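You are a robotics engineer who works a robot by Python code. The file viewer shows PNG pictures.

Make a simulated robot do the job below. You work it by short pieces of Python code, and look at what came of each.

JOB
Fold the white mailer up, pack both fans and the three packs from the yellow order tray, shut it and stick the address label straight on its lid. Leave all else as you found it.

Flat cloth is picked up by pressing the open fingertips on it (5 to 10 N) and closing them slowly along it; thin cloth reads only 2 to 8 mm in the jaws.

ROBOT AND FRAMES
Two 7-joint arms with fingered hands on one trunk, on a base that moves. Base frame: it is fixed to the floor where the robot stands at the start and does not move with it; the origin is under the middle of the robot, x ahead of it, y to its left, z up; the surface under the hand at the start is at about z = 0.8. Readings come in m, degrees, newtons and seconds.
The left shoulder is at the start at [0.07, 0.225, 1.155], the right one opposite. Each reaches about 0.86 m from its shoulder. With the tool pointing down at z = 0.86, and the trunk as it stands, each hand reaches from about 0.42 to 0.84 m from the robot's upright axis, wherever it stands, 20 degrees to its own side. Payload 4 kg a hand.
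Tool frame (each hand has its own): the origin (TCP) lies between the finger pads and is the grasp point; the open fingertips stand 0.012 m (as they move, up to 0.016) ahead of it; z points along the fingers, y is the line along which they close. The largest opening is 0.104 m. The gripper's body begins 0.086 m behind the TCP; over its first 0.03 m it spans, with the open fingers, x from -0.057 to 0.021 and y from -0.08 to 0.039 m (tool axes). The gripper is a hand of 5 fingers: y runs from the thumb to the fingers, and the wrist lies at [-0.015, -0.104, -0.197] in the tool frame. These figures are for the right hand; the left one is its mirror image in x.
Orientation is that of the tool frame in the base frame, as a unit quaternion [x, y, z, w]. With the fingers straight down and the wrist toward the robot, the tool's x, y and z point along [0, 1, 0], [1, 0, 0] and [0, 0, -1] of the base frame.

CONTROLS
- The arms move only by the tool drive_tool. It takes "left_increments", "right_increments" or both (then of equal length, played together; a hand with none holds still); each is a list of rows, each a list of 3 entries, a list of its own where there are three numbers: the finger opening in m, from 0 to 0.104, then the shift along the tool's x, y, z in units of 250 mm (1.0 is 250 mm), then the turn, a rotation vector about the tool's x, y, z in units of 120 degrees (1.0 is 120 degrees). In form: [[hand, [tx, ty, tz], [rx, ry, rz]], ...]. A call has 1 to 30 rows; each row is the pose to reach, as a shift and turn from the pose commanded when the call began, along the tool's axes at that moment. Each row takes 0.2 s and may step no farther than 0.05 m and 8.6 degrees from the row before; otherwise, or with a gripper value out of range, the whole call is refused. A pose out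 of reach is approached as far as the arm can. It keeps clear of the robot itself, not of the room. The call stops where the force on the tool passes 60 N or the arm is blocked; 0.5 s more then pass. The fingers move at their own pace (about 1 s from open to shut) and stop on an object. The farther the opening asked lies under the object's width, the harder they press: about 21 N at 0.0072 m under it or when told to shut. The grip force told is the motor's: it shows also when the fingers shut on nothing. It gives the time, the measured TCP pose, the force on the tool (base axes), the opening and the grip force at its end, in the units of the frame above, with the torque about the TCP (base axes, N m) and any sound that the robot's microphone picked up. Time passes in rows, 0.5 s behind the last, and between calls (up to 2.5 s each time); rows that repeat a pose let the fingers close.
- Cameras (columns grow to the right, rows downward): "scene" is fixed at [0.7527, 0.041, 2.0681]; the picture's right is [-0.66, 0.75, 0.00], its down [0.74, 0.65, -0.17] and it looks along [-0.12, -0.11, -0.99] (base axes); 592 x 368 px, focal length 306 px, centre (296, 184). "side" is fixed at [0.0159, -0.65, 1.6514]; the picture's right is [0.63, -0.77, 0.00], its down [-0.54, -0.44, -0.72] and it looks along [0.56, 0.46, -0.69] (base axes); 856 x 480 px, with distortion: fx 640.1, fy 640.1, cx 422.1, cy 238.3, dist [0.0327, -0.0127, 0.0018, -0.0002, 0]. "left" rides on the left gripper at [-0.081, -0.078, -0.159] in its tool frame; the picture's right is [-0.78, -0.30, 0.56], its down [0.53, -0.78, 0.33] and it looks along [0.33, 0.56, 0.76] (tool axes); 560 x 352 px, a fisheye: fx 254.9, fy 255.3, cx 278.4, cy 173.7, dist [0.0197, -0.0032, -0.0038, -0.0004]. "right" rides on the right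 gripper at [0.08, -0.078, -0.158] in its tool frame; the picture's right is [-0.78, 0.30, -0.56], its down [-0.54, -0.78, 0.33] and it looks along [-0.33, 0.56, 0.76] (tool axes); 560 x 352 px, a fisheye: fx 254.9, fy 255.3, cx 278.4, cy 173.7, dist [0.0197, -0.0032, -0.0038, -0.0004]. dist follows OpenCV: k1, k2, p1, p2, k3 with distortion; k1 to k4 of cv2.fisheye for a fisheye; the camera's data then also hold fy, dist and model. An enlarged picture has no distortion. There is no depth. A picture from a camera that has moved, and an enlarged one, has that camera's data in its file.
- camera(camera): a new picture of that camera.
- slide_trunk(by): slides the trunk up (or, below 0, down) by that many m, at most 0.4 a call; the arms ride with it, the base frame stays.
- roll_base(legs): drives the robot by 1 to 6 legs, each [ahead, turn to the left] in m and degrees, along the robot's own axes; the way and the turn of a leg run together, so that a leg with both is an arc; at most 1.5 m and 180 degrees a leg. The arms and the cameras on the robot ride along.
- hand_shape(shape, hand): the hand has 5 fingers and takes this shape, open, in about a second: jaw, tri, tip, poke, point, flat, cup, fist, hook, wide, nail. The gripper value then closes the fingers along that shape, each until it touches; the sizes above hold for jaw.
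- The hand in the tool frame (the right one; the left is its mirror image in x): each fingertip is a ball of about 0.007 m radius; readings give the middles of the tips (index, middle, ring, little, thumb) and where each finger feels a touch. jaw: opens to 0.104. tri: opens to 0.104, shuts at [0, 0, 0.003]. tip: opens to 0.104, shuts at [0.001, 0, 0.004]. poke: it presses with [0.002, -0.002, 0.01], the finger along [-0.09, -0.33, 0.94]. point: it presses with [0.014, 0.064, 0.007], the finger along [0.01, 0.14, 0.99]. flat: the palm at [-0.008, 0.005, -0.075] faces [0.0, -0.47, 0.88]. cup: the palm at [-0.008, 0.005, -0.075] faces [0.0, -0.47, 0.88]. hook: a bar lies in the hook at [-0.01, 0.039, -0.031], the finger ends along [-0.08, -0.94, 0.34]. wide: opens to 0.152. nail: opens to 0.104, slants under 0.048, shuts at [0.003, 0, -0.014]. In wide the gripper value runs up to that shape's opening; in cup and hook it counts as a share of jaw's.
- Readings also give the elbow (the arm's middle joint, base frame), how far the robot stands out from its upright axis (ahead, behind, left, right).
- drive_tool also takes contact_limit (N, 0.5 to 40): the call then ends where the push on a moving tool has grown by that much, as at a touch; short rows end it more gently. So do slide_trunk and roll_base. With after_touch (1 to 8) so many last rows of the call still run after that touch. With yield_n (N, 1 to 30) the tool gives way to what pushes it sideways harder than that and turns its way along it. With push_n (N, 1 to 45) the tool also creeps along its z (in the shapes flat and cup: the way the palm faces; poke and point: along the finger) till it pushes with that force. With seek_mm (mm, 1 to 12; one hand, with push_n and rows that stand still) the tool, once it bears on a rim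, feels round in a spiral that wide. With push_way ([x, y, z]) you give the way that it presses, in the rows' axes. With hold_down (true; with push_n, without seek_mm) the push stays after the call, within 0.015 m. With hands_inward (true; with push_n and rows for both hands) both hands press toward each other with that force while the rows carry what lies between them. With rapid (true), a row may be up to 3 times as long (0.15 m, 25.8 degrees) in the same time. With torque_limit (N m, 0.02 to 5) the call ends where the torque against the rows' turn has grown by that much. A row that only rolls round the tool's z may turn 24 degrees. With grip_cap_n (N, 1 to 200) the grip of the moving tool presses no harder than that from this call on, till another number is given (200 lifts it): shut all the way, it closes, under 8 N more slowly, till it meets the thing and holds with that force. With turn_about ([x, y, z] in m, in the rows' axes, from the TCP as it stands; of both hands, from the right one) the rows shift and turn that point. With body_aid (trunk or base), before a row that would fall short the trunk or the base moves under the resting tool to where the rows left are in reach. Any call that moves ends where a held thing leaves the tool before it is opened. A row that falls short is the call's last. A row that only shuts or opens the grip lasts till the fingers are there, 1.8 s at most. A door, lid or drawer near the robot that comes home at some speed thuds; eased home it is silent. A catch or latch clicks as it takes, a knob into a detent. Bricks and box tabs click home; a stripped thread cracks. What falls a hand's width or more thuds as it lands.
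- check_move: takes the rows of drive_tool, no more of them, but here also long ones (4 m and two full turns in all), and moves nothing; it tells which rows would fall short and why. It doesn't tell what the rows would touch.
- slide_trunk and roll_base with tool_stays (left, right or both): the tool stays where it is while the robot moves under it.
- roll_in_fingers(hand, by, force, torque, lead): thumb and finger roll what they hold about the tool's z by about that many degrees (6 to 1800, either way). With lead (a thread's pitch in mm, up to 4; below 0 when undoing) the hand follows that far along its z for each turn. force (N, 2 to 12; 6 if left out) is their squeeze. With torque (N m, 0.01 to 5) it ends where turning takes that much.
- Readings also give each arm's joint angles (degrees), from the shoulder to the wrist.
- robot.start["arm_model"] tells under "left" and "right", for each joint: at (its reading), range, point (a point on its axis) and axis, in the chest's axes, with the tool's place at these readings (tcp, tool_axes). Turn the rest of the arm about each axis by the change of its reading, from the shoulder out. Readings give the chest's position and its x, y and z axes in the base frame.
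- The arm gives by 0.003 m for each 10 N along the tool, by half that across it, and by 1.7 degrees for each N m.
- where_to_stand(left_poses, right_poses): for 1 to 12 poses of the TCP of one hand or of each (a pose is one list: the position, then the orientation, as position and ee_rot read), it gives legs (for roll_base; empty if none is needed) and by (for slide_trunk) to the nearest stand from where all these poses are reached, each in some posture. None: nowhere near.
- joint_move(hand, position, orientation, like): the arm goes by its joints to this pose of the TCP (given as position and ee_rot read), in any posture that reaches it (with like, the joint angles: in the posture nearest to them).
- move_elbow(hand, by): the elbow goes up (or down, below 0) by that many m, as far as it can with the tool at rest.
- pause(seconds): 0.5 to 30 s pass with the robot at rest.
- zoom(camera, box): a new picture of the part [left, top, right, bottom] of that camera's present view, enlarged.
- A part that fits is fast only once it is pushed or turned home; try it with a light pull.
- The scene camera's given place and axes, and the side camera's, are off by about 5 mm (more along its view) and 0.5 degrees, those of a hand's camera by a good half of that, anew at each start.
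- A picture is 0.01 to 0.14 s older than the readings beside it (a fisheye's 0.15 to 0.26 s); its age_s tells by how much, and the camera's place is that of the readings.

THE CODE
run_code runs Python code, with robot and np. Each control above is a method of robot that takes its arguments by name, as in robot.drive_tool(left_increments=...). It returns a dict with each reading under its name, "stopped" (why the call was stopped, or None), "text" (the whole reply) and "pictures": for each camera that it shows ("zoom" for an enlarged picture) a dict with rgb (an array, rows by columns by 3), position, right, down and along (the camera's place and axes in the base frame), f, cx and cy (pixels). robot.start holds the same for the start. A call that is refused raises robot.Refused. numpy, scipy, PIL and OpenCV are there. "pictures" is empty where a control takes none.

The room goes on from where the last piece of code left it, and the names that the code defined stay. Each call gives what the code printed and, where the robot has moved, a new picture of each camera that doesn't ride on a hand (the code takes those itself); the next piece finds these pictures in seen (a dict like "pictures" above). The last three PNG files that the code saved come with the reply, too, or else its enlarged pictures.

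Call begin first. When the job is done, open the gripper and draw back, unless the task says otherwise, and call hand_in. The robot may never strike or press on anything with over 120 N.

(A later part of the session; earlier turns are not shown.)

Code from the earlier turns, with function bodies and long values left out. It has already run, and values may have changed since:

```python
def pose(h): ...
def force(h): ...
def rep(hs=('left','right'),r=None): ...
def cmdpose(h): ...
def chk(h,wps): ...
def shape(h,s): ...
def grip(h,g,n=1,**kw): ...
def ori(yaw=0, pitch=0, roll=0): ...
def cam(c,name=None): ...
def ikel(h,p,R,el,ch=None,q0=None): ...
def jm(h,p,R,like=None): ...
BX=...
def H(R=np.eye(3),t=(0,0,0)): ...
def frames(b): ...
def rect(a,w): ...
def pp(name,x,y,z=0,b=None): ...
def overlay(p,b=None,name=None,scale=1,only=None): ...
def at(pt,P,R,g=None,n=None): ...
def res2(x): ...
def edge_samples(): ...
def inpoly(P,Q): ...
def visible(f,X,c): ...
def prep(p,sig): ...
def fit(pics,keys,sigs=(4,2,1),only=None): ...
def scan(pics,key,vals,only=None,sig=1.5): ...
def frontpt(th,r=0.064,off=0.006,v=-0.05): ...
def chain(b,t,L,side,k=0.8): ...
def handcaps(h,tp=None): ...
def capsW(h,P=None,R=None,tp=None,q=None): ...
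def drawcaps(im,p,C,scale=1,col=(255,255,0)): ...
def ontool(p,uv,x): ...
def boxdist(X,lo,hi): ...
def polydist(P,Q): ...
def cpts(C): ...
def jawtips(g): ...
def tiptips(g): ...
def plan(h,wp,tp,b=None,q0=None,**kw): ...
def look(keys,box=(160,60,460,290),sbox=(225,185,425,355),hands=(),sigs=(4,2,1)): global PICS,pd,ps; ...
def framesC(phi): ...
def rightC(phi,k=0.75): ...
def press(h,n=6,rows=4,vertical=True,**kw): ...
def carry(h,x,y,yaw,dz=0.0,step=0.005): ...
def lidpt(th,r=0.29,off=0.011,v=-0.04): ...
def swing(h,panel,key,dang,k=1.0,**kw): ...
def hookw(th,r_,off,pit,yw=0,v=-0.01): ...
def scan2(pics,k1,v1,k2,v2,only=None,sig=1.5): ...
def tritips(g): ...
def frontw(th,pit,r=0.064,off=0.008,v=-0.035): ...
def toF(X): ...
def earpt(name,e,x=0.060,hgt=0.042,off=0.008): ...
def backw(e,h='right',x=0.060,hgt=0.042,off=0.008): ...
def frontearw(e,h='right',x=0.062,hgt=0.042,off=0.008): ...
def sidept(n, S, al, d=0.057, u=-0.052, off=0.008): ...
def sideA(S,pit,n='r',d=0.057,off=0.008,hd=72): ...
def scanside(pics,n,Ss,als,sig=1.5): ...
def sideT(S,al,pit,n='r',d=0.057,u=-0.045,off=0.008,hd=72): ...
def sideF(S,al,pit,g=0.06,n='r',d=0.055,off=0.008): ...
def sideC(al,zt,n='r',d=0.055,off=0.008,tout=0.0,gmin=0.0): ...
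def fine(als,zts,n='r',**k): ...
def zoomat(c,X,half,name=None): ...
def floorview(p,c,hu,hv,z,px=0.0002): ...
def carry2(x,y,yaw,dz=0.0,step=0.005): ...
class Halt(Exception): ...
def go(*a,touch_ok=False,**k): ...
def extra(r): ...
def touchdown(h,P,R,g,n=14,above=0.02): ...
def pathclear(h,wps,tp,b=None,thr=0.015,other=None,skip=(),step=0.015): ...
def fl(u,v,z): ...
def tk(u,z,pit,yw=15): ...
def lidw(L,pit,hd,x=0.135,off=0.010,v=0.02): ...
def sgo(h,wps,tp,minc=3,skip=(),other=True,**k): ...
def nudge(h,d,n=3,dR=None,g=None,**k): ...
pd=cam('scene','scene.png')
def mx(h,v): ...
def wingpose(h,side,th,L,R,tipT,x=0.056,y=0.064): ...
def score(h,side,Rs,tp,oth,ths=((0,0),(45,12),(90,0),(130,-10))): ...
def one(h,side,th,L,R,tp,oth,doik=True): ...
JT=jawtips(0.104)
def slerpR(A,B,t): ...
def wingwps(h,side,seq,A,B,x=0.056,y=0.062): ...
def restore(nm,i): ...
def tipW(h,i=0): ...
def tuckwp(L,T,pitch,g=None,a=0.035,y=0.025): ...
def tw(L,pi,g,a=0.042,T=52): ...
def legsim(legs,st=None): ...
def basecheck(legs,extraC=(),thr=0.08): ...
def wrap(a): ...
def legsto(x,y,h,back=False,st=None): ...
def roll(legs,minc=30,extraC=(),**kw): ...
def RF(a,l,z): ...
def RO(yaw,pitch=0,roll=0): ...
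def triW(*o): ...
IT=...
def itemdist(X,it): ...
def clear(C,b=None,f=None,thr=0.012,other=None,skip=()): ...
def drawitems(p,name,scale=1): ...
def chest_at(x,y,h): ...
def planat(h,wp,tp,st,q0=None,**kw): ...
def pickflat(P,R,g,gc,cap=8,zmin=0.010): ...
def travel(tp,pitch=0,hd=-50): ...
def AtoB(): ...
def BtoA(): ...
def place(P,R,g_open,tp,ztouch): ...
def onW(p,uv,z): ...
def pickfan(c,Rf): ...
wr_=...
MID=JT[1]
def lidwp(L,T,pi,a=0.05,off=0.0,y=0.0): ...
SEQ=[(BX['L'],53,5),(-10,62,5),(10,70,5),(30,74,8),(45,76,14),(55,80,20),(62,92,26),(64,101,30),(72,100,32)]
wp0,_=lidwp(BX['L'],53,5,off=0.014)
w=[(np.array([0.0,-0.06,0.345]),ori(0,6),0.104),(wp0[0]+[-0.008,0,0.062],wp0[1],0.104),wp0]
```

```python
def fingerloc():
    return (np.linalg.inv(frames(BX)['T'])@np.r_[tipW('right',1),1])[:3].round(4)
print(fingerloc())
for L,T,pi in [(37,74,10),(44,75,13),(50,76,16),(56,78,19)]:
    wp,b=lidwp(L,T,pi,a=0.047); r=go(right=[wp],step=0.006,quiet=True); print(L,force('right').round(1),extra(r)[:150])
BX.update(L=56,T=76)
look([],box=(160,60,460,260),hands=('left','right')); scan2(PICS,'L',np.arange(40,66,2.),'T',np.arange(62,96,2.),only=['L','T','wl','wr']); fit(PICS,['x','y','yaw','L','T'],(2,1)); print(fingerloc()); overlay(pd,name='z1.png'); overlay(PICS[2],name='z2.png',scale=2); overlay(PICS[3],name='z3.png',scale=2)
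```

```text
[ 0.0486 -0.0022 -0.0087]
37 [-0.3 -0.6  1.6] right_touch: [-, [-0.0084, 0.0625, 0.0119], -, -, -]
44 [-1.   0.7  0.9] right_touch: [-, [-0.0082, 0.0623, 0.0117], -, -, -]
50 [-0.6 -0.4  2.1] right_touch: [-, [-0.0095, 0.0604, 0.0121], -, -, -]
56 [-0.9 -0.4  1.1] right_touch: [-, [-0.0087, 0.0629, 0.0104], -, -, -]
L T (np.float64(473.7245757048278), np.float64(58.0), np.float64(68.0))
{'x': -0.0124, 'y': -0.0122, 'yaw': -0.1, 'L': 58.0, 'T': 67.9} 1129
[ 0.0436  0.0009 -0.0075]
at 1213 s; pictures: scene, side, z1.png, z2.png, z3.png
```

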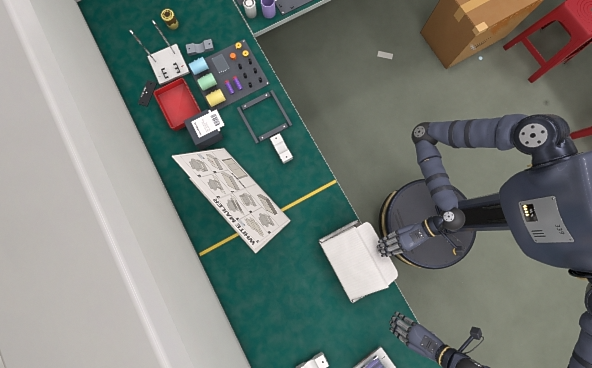

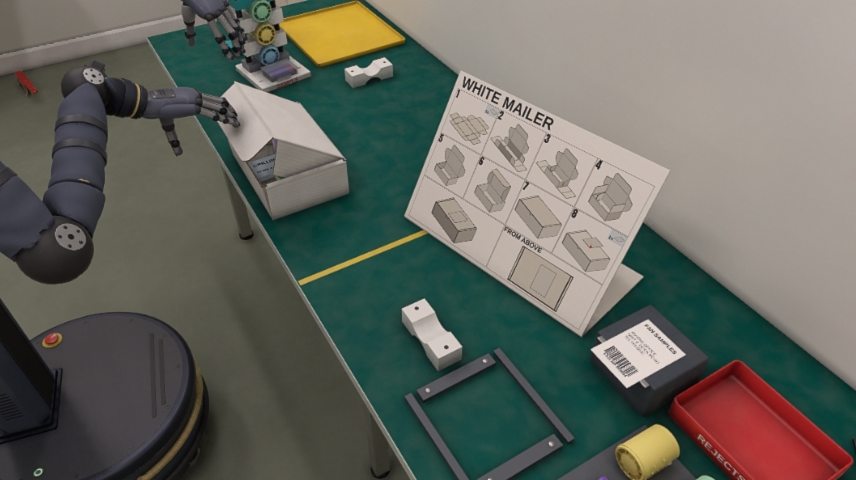

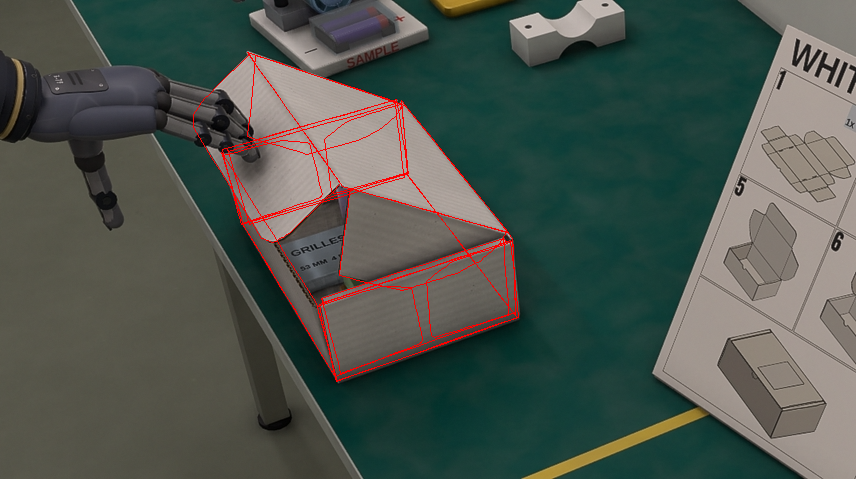

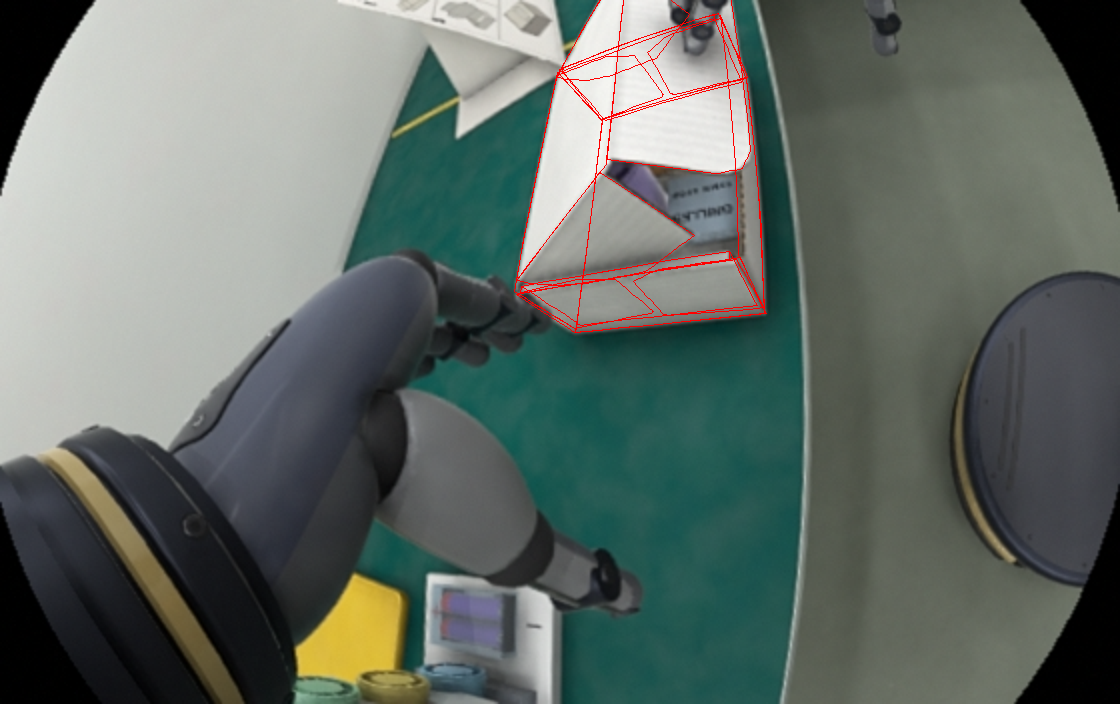

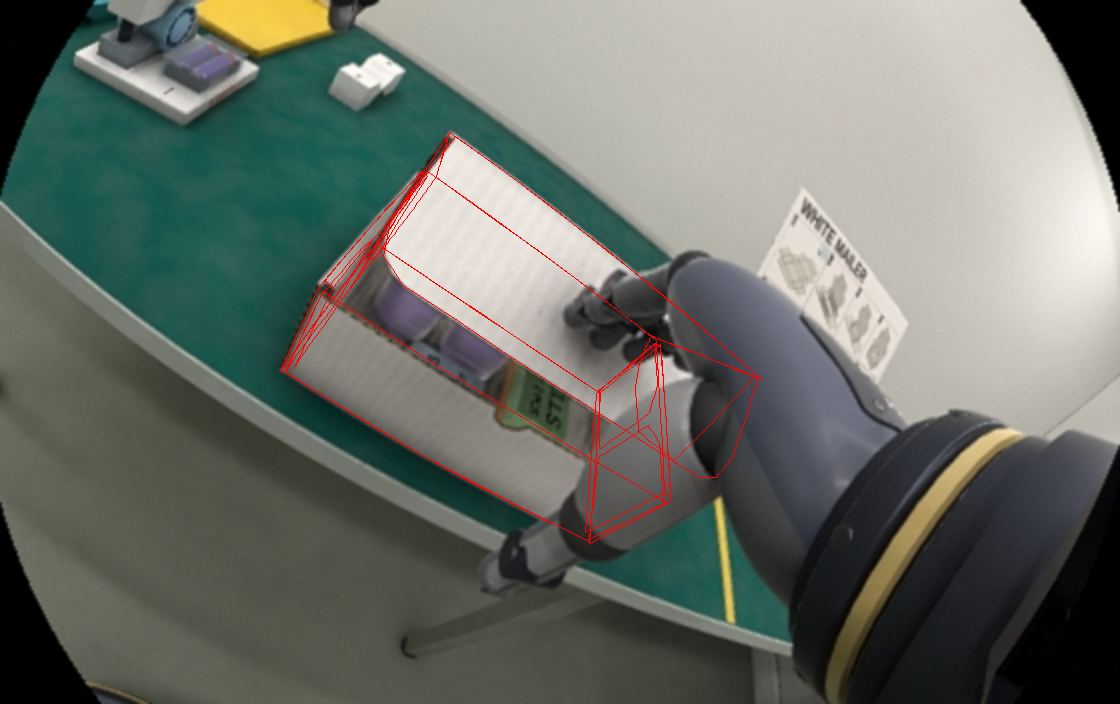

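```python
BX.update(x=-0.0133,y=-0.0127,yaw=0)
CR=capsW('right')
for u,hd,ro in[(0.092,-90,0),(0.092,-87,0),(0.094,-87,-8),(0.094,-87,8)]:
    plan('left',(np.array([u,0.005,0.058]),ori(hd,0,ro)),JT,thr=0.03,other=CR)
Rk=ori(-88,0,0); Pk=np.array([0.093,0.005,0.058])
w=[(np.array([0.02,0.16,0.21]),ori(-70,0),0.104),(np.array([0.10,0.04,0.16]),Rk,0.104),(Pk+[0.008,0,0],Rk,0.104)]
pathclear('left',w,JT,other=CR,thr=0.03); print(chk('left',w))
```

```text
left [0.092 0.005 0.058] q [ 70.  -4. -73.   7. 108. -59. -83.] ('ERR', np.float64(0.0092), np.float64(2.7)) {'f0-B': 1, 'f0-L': 2, 'th-B': 6, 'th-L': 7, 'f1-B': 19, 'f1-L': 20}
left [0.092 0.005 0.058] q [ 69.  -4. -72.   7. 107. -58. -81.] ('ERR', np.float64(0.0068), np.float64(2.0)) {'th-B': 2, 'f0-B': 3, 'f0-L': 4, 'th-L': 4, 'f1-B': 22, 'f1-L': 23, 'th-wl': 29}
left [0.094 0.005 0.058] q [ 70.  -4. -72.   7. 108. -61. -78.] ('ERR', np.float64(0.0195), np.float64(5.8)) {'th-B': 8, 'f0-B': 9, 'th-L': 10, 'f0-L': 11, 'f1-B': 26, 'f1-L': 29}
left [0.094 0.005 0.058] q [ 62.   2. -52.  26.  78. -56. -72.]  {'f0-B': 1, 'th-B': 1, 'th-L': 1, 'f0-L': 2, 'f1-B': 20, 'f1-L': 21, 'cam-L': 25, 'palm-L': 28, 'cam-T': 29, 'th-wl': 29}
left path 27 {'f0-B': (11, 26), 'f0-L': (12, 26), 'th-B': (13, 26), 'th-L': (14, 25), 'th-wl': (30, 23), 'f1-B': (30, 26)}
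left hand would fall short: row 3 (row 3: joint 4 at its end (1 is at the shoulder); short by 0.06 m and 0.0 degrees; the last pose is in reach with the trunk moved by -0.1 m; with body_aid the robot looks for a place from which the rows are in reach)
left fingertips at the last pose, as now bent (base frame): [[0.77, 0.191, 0.855], [0.785, 0.184, 0.854], [0.8, 0.178, 0.858], [0.816, 0.175, 0.877], [0.813, 0.3, 0.857]]
at 1216 s; pictures: scene, side
```

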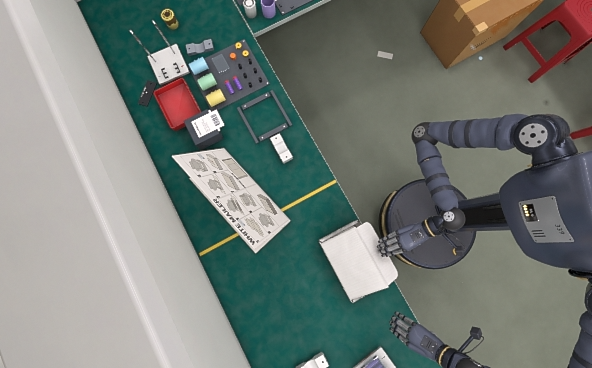

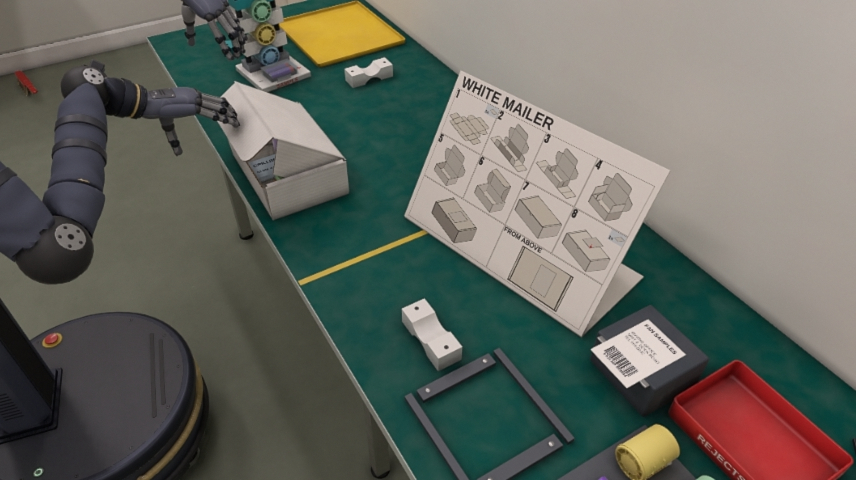

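```python
for hd in(-30,-45,-60):
  for pi in(-8,0):
    for u in(0.094,):
        print(hd,pi,end=' '); plan('left',(np.array([u,0.0,0.066]),ori(hd,pi,0)),jawtips(0.0),thr=0.03,other=CR)
```

```text
-30 -8 left [0.094 0.    0.066] q [ 62.   3. -64.  42.  45. -56.  18.]  {'th-B': -6, 'th-L': -6, 'f0-B': 15, 'f1-B': 23, 'f0-L': 26}
-30 0 left [0.094 0.    0.066] q [ 56.   8. -60.  53.  35. -52.  24.]  {'th-B': -9, 'th-L': -8, 'f0-B': 15, 'f1-B': 24, 'f0-L': 26}
-45 -8 left [0.094 0.    0.066] q [ 63.   3. -63.  37.  56. -54.  -5.]  {'th-B': -4, 'th-L': -3, 'f0-B': 13, 'f1-B': 25, 'f0-L': 25}
-45 0 left [0.094 0.    0.066] q [ 58.   9. -60.  49.  52. -48.  -0.]  {'th-B': -7, 'th-L': -5, 'f0-B': 13, 'f0-L': 23, 'f1-B': 25}
-60 -8 left [0.094 0.    0.066] q [ 65.  -1. -59.  26.  67. -55. -31.]  {'th-B': 0, 'th-L': 0, 'f0-B': 10, 'f0-L': 19, 'f1-B': 25}
-60 0 left [0.094 0.    0.066] q [ 60.   7. -58.  40.  67. -49. -29.]  {'th-B': -3, 'th-L': -1, 'f0-B': 11, 'f0-L': 17, 'f1-B': 25}
at 1216 s; pictures: none, as the robot has not moved
```

```python
Rk=ori(-45,-3,0); Pk=np.array([0.102,0.0,0.066]); J0=jawtips(0.0)
plan('left',(Pk,Rk),J0,thr=0.03,other=CR)
w=[(np.array([0.02,0.16,0.21]),ori(-55,0),0.004),(np.array([0.105,0.03,0.16]),Rk,0.004),(Pk+[0.01,0,0],Rk,0.004)]
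sgo('left',w,jawtips(0.02),minc=2,step=0.02)
r=go(left=[(Pk,Rk,0.004)],step=0.002,contact_limit=1.5,touch_ok=True)
zoomat('side',np.array([0.07,0,0.08]),50,'z1.png'); cam('left','z2.png'); rep('right')
```

```text
left [0.102 0.    0.066] q [ 61.   6. -61.  41.  55. -49.  -4.]  {'th-B': 2, 'th-L': 3, 'f0-B': 21}
left path 26 {'th-B': (5, 25), 'th-L': (6, 25)}
  > right_touch: [-, [-0.0098, 0.0609, 0.0113], -, -, -]
left p [0.1121 0.     0.0659] z [-0.03  0.04 -1.  ] y [ 0.71 -0.71 -0.05] F [ 0.2 -0.7  0.9] w 0.0302 gf 0.7 q [61.6, 2.6, -57.6, 35.2, 54.3, -49.0, -9.1]
  > right_touch: [-, [-0.0088, 0.0617, 0.0121], -, -, -]
left p [0.1034 0.0003 0.0654] z [-0.04  0.04 -1.  ] y [ 0.7  -0.71 -0.05] F [-0.7  0.3  0.2] w 0.0162 gf 0.0 q [60.0, 4.8, -58.0, 40.7, 52.9, -50.1, -5.8]
px [318. 129.]
right p [-0.1557 -0.0008  0.1434] z [ 0.32  0.   -0.95] y [ 0.95 -0.    0.32] F [-0.9  0.5  0.8] w 0.0957 gf 0.0 q [32.8, 27.4, -70.0, 126.2, -9.3, -84.3, 64.8]
at 1226 s; pictures: scene, side, z1.png, z2.png
```

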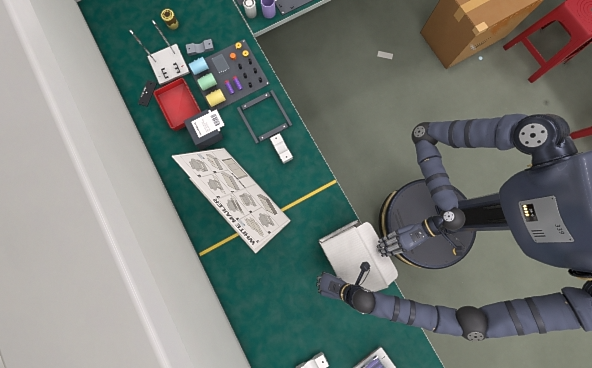

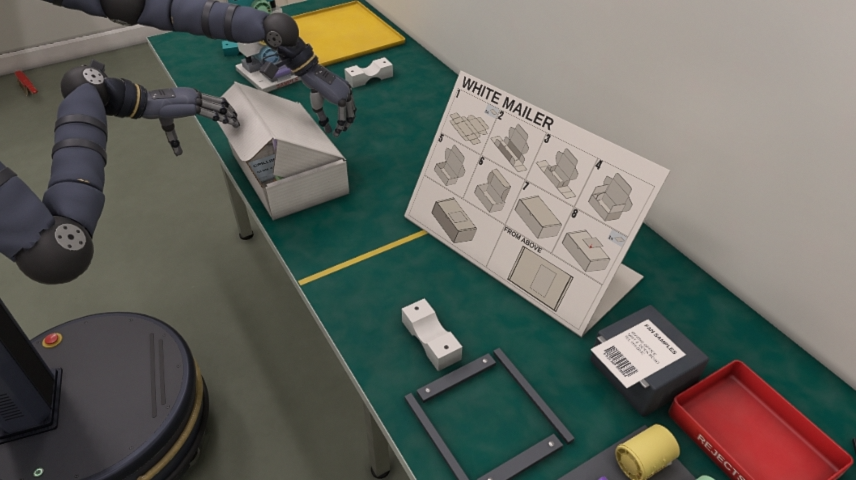

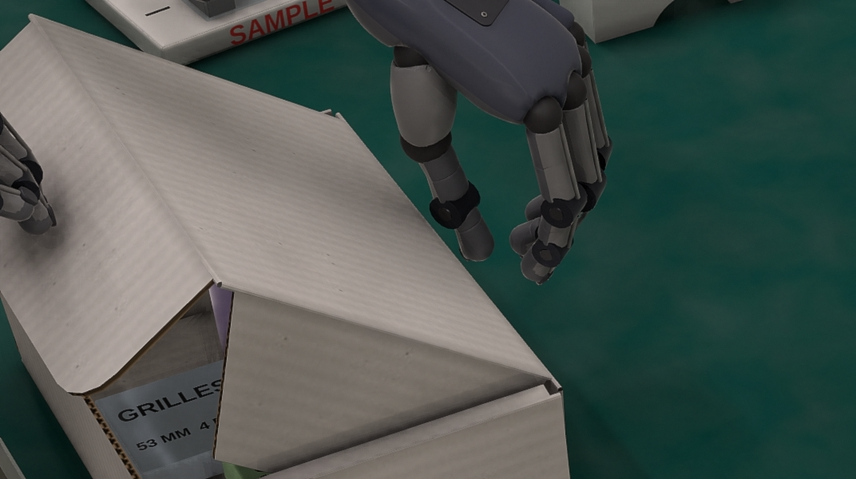

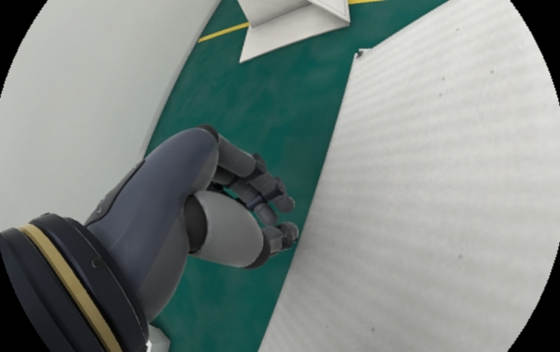

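```python
r=grip('left',0.0,3,grip_cap_n=12)
for i in range(7):
    Pk=Pk+[-0.002,0,0]; r=go(left=[(Pk,Rk,0.0)],quiet=True); t=r.get('left_touch'); print(pose('left')[0].round(4),force('left').round(1),t[4] if t else None,force('right').round(1))
    if force('left')[0]>1.3: break
    if t and t[4] is not None and (t[4][1]<-0.008 or t[4][2]<-0.006): break
zoomat('side',np.array([0.07,0,0.08]),50,'z1.png'); zoomat('left',np.array([0.075,0,0.08]),45,'z2.png')
```

```text
[ 0.0999 -0.0004  0.0671] [ 0.3  0.6 -0.3] None [-0.5  0.5  1. ]
[0.0962 0.0007 0.0648] [-0.1  0.5 -0.2] None [-1.1  0.1  0.4]
[0.0973 0.0004 0.0665] [-0.8 -0.4  0.4] None [-1.2 -0.  -0.4]
[0.0933 0.0011 0.0667] [ 0.7  0.2 -0.1] None [-0.7 -0.3  1.1]
[ 0.0924 -0.0017  0.0654] [-0.1  0.1  0.3] None [-1.6 -0.2  1.5]
[0.091  0.0003 0.0665] [ 2.5 -1.  -0.4] [-0.0054, -0.0178, -0.0146] [-1.2  0.3  1.2]
px [318. 129.]
px [287. 224.]
at 1237 s; pictures: scene, side, z1.png, z2.png
```

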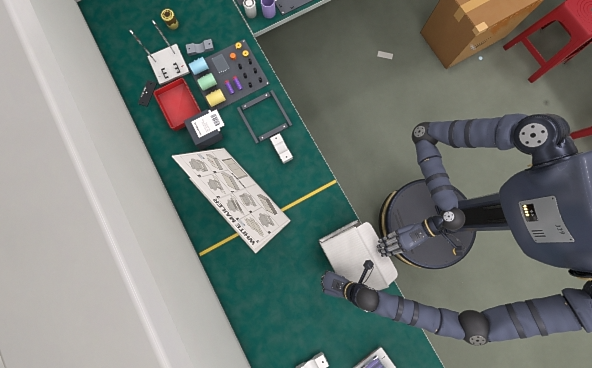

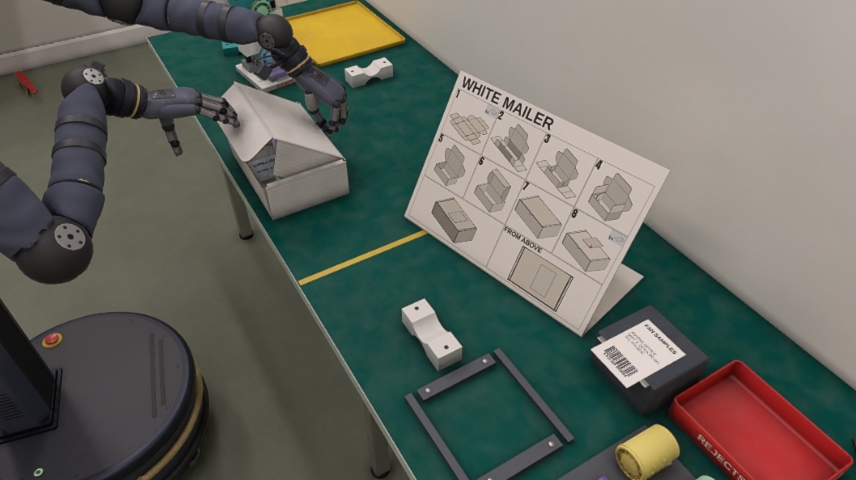

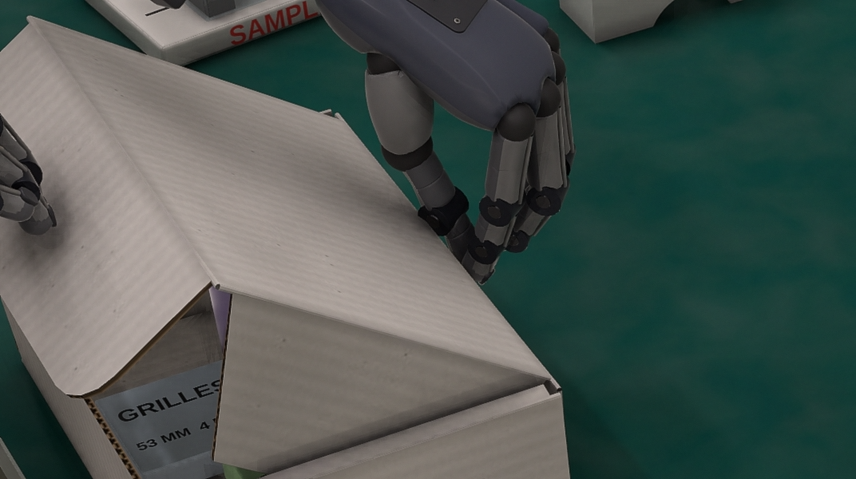

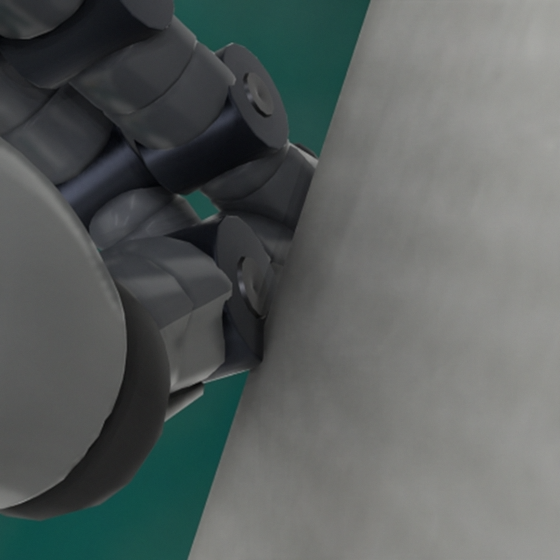

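```python
for L,T,pi in [(58,78,21),(58.5,86,24),(59,93,27),(60,99,29),(61,102,30)]:
    wp,b=lidwp(L,T,pi,a=0.046,off=-0.002); r=go(right=[wp],step=0.004,quiet=True); print(L,T,force('right').round(1),force('left').round(1),r.get('right_touch'))
BX.update(L=61,T=100)
look([],box=(170,90,370,230),hands=('right',)); scan2(PICS,'L',np.arange(52,72,1.),'T',np.arange(84,110,1.5),only=['L','T','wl','wr']); fit(PICS,['x','y','yaw','L','T'],(2,1)); print(fingerloc()); overlay(pd,name='z1.png'); overlay(PICS[2],name='z2.png',scale=2); zoomat('side',fl(-0.08,-0.1,0.085),25,'z3.png')
print('tip',toF(pp('T',0.0755,0,-0.003)),'wall',toF(pp('F',0.081,0,0)))
```

```text
58 78 [-1.3 -0.5  1.4] [ 1.  -0.6  0.8] [None, [-0.0074, 0.0602, 0.0101], None, None, None]
58.5 86 [-2.6  1.2  1.9] [ 2.3 -0.1  1.6] [None, [-0.0083, 0.0622, 0.0126], None, None, None]
59 93 [-3.  -0.7  1.9] [3.  0.6 0.8] [None, [-0.0086, 0.0627, 0.0105], None, None, None]
60 99 [-3.3 -0.3  1.4] [ 2.  -0.2 -0.3] [None, [-0.0083, 0.0622, 0.0118], None, None, None]
61 102 [-2.9 -0.2  1.3] [ 2.5 -0.3  0.9] [None, [-0.0087, 0.062, 0.0109], None, None, None]
L T (np.float64(316.54795125515085), np.float64(64.0), np.float64(99.0))
{'x': -0.0138, 'y': -0.0123, 'yaw': -0.2, 'L': 63.6, 'T': 99.4} 751
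[ 0.0392  0.0001 -0.0102]
px [261. 178.]
tip [-0.0815  0.      0.0904] wall [-0.0845  0.      0.0809]
at 1248 s; pictures: scene, side, z1.png, z2.png, z3.png
```

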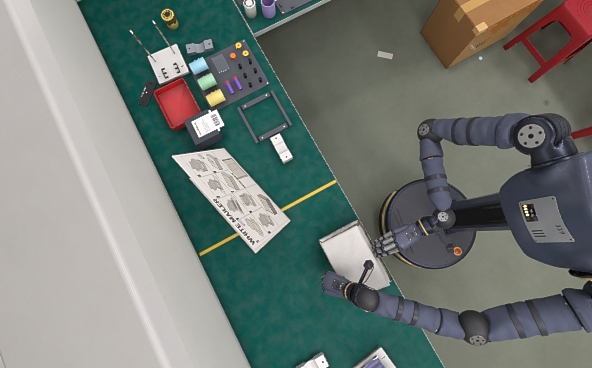

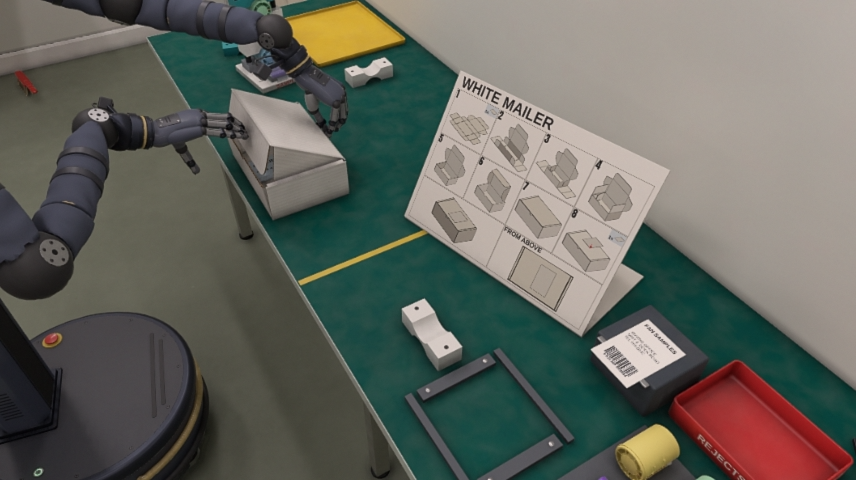

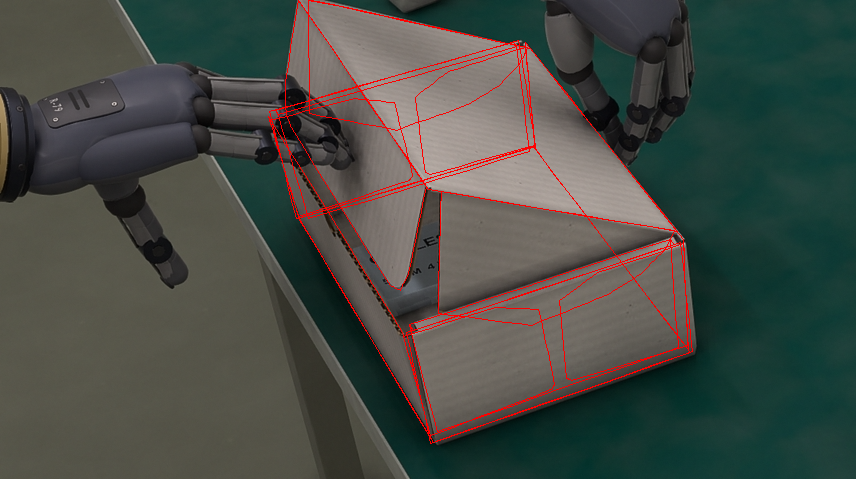

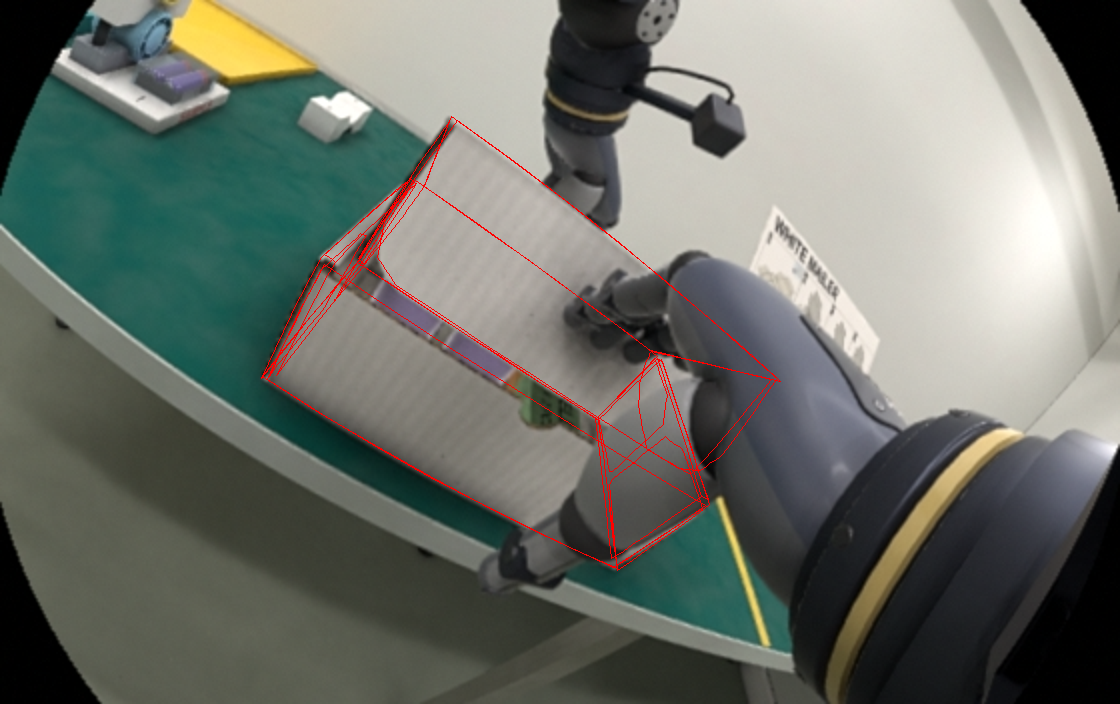

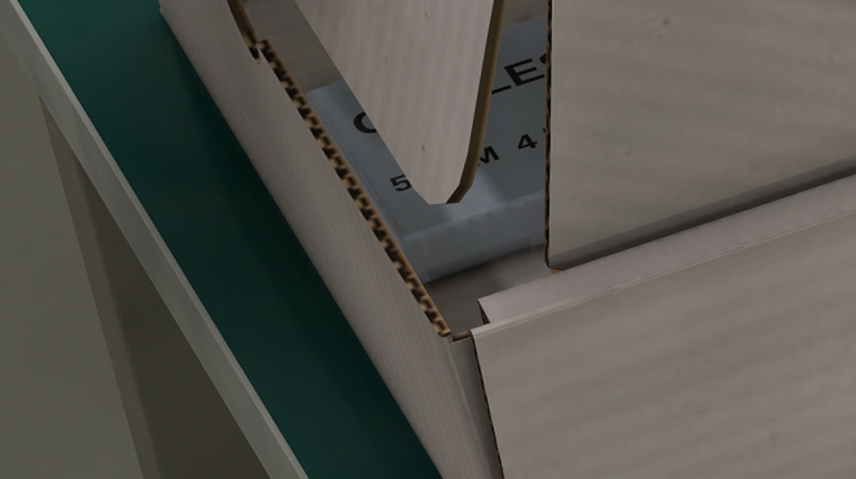

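```python
a0=0.0392
for L,T,pi in [(65,101,30),(68,101,30),(71,100.5,30),(74,99.5,30)]:
    wp,b=lidwp(L,T,pi,a=a0,off=-0.001); r=go(right=[wp],step=0.003,quiet=True); print(L,T,force('right').round(1),force('left').round(1),r.get('right_touch'),r.get('heard'))
    if np.linalg.norm(force('right'))>8: break
BX.update(L=L,T=T)
look([],box=(170,90,370,230),hands=('right',)); scan2(PICS,'L',np.arange(62,80,1.),'T',np.arange(90,110,1.5),only=['L','T','wl','wr']); print(fingerloc()); overlay(pd,name='z1.png'); cam('right','z2.png'); zoomat('side',fl(-0.08,-0.1,0.085),25,'z3.png')
print('tip',toF(pp('T',0.0755,0,-0.003)),'wall',toF(pp('F',0.081,0,0)))
```

```text
65 101 [-2.4  0.5  1.3] [ 1.6 -0.5  0.8] [None, [-0.0078, 0.0611, 0.0119], None, None, None] None
68 101 [-1.9 -0.3  0.6] [2.3 0.1 1.2] [None, [-0.0065, 0.0617, 0.0119], None, None, None] None
71 100.5 [-2.3  0.4  0.5] [ 2.  -1.2  0.3] [None, [-0.0069, 0.0618, 0.0126], None, None, None] None
74 99.5 [-1.7 -0.2  1. ] [ 1.1 -0.7  1. ] [None, [-0.0078, 0.0619, 0.0121], None, None, None] None
L T (np.float64(328.5425628978954), np.float64(74.0), np.float64(96.0))
[ 0.0391 -0.0003 -0.0056]
px [261. 178.]
tip [-0.0847 -0.      0.0612] wall [-0.0845  0.      0.0809]
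at 1260 s; pictures: scene, side, z1.png, z2.png, z3.png
```

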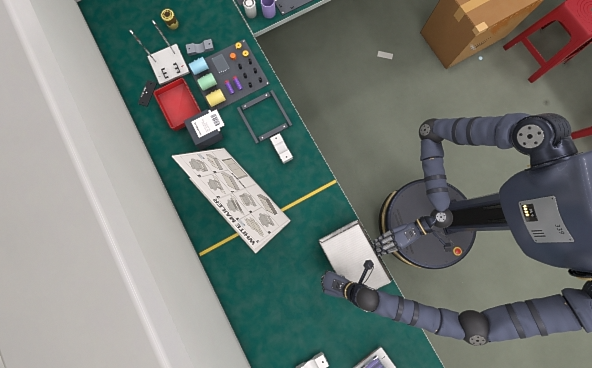

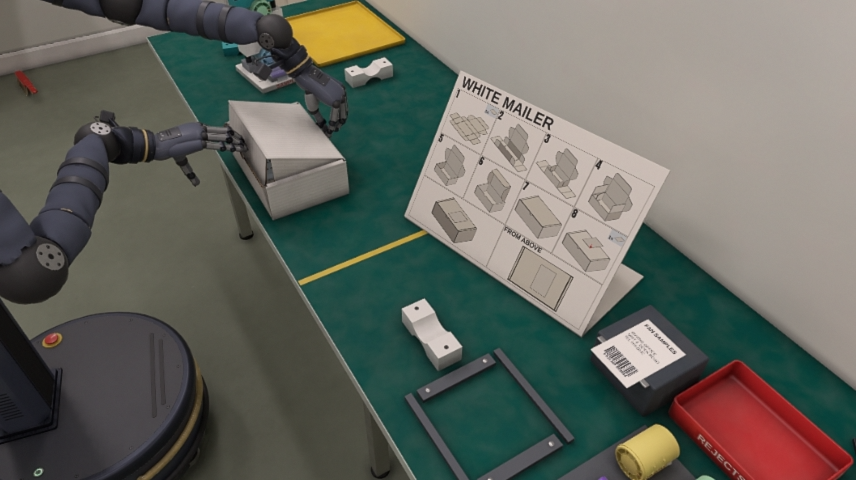

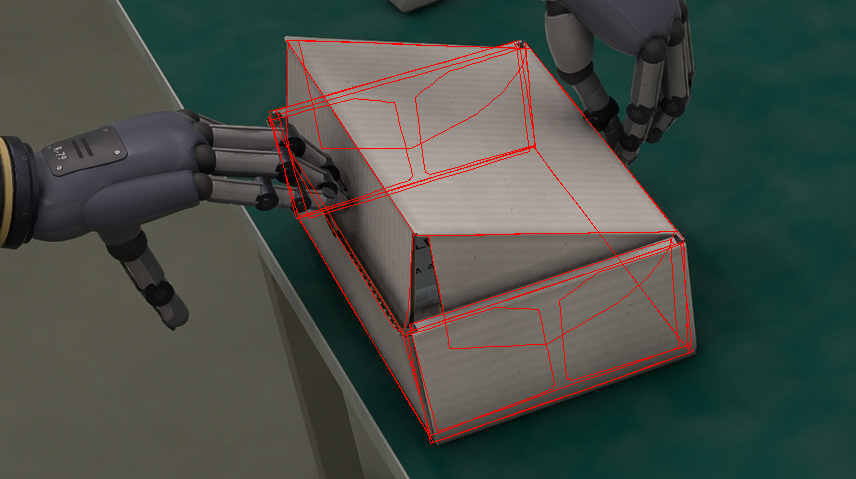

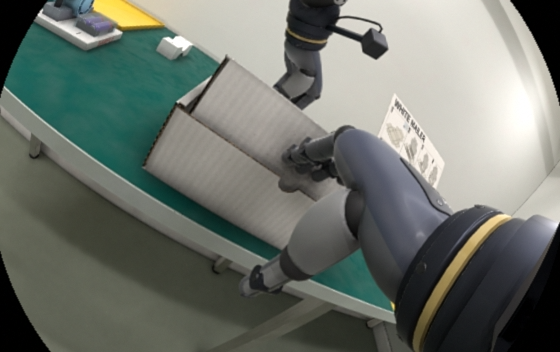

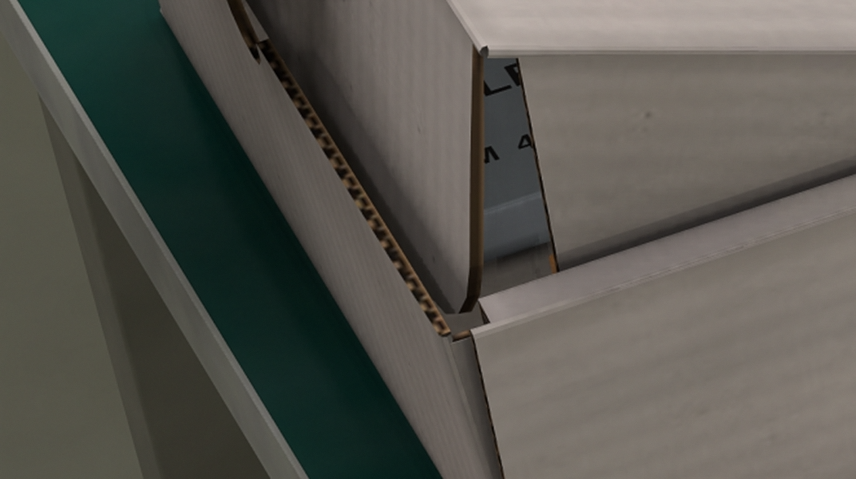

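```python
CR=capsW('right'); Rk2=ori(-50,0,0)
Xl=pp('L',0.125,0.0,-0.003); print(Xl)
Pl=Xl+[0,0,0.0115]
P,R=cmdpose('left')
w=[(P+[0.008,0,0.0],R,0.0),(np.array([0.10,0.0,0.15]),Rk2,0.0),(Pl+[0,0,0.03],Rk2,0.0),(Pl+[0,0,0.006],Rk2,0.0)]
wst=pathclear('left',w,J0,other=CR,thr=0.04); print(chk('left',w).split('\n')[0])
r=go(left=w[:1],step=0.003); r=go(left=w[1:],step=0.015)
r=go(left=[(Pl+[0,0,-0.003],Rk2,0.0)],step=0.002,contact_limit=1.5,touch_ok=True)
look([],box=(170,90,370,230),hands=('right',)); rep('right')
```

```text
[-0.0447 -0.0122  0.1284]
left path 19 {'th-B': (-1, 0), 'th-L': (1, 0), 'f0-L': (6, 18), 'f1-L': (10, 18), 'f0-B': (17, 0), 'f2-L': (18, 18), 'th-T': (22, 18), 'f0-T': (27, 18), 'f1-B': (29, 0), 'f3-L': (36, 18), 'th-other': (36, 18), 'f1-T': (40, 18)}
every row is in reach
  > right_touch: [-, [-0.0082, 0.0625, 0.0109], -, -, -]
left p [ 0.0977 -0.0015  0.0663] z [-0.04  0.03 -1.  ] y [ 0.71 -0.71 -0.05] F [-0.1  0.1 -0.7] w 0.0 gf 11.7 q [59.7, 6.1, -59.9, 43.6, 53.1, -50.3, -3.3]
  > right_touch: [-, [-0.0081, 0.0619, 0.0106], -, -, -]
left p [-0.0441 -0.0113  0.1463] z [-0.    0.01 -1.  ] y [ 0.64 -0.76 -0.01] F [-0.2 -0.5  0. ] w 0.0 gf 12.0 q [53.1, 20.7, -62.1, 93.8, 41.9, -69.0, 22.9]
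  > right_touch: [-, [-0.007, 0.0614, 0.0121], -, -, -] | stopped in row 5 (left hand): the force on the tool changed by as much as was asked; the commanded pose now lies on the row's line, as far along as the tool got
  STOPPED stopped in row 5 (left hand): the force on the tool changed by as much as was asked; the commanded pose now lies on the row's line, as far along as the tool got
left p [-0.0452 -0.0122  0.1398] z [ 0. -0. -1.] y [ 0.64 -0.76  0.  ] F [-0.7 -0.7  0.1] w 0.0 gf 11.7 q [52.1, 20.9, -62.1, 93.7, 41.1, -67.6, 22.9]
right p [-0.1473 -0.0016  0.0749] z [ 0.49  0.   -0.87] y [ 0.87 -0.    0.49] F [-1.8 -0.4  0. ] w 0.0978 gf 0.0 q [25.2, 29.4, -76.3, 115.2, -32.5, -69.0, 78.1]
at 1271 s; pictures: scene, side, z1.png
```

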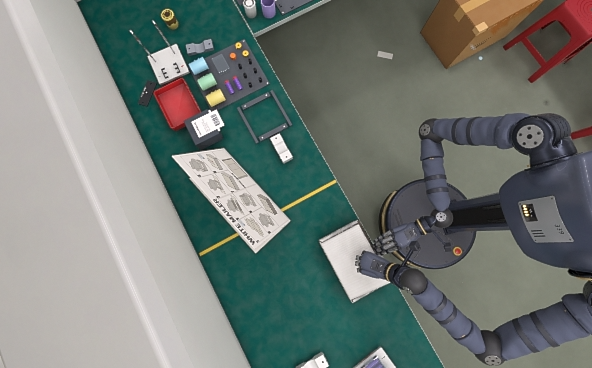

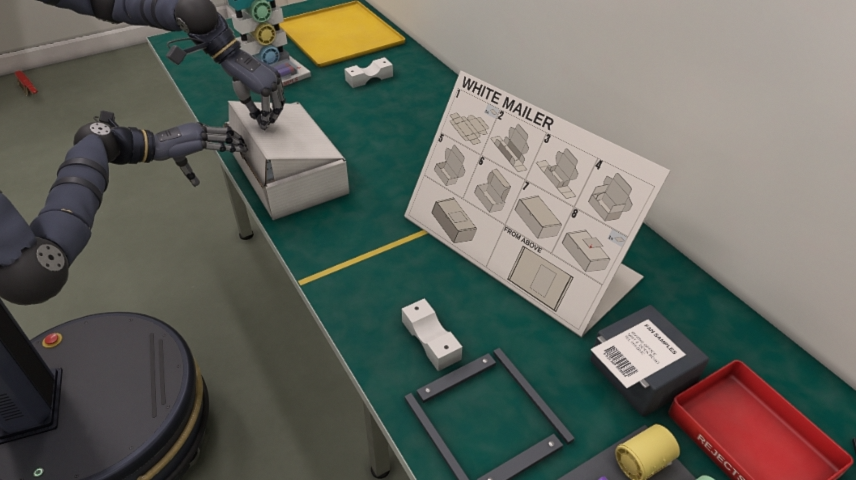

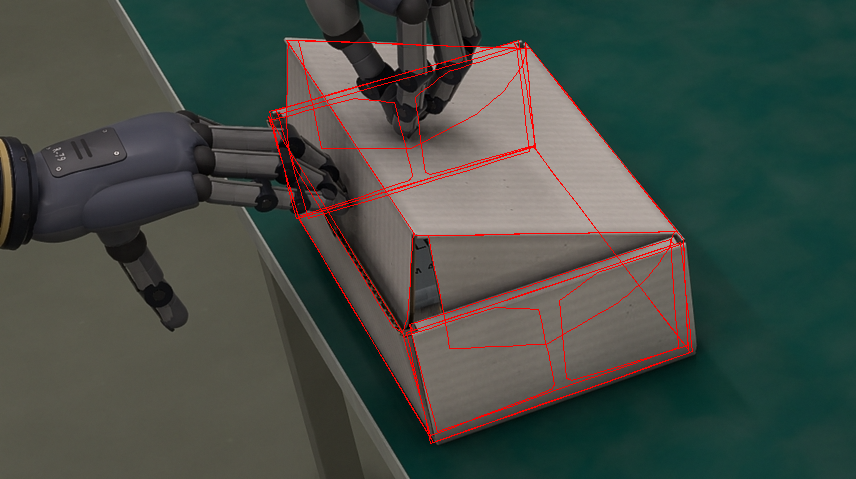

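```python
P,R=pose('right'); r=go(right=[(P+[-0.012,0,0],R,None),(P+[-0.035,-0.01,0.005],R,None)],step=0.004)
def lidpress(L): return (pp('L',0.125,0.0,-0.003,{**BX,'L':L})+[0,0,0.0112],Rk2,0.0)
for L in(77,80,83,86,89,91):
    r=go(left=[lidpress(L)],step=0.003,quiet=True); print(L,pose('left')[0].round(4),force('left').round(1),r.get('heard'))
    if force('left')[2]>12: break
BX.update(L=L,T=90)
look([],box=(170,90,370,230),hands=('right',)); cam('right','z2.png'); zoomat('side',fl(-0.06,-0.1,0.085),30,'z3.png')
```

```text
right p [-0.1813 -0.0102  0.0788] z [ 0.49  0.   -0.87] y [ 0.87 -0.    0.49] F [ 0.2 -0.7  0.9] w 0.0979 gf 0.0 q [21.5, 33.1, -76.9, 121.1, -35.5, -71.0, 78.1]
77 [-0.0467 -0.0126  0.1327] [ 1.  -0.6  0.6] None
80 [-0.0485 -0.0126  0.1281] [ 0.4 -1.1  1.6] None
83 [-0.0509 -0.0108  0.1195] [ 1.3 -0.8  1.3] None
86 [-0.051  -0.0124  0.1151] [0.3 0.8 1.2] None
89 [-0.0523 -0.0126  0.1079] [0.1 0.1 0.4] None
91 [-0.0523 -0.0105  0.1033] [-0.8 -1.3  1.3] None
px [271. 175.]
at 1285 s; pictures: scene, side, z1.png, z2.png, z3.png
```

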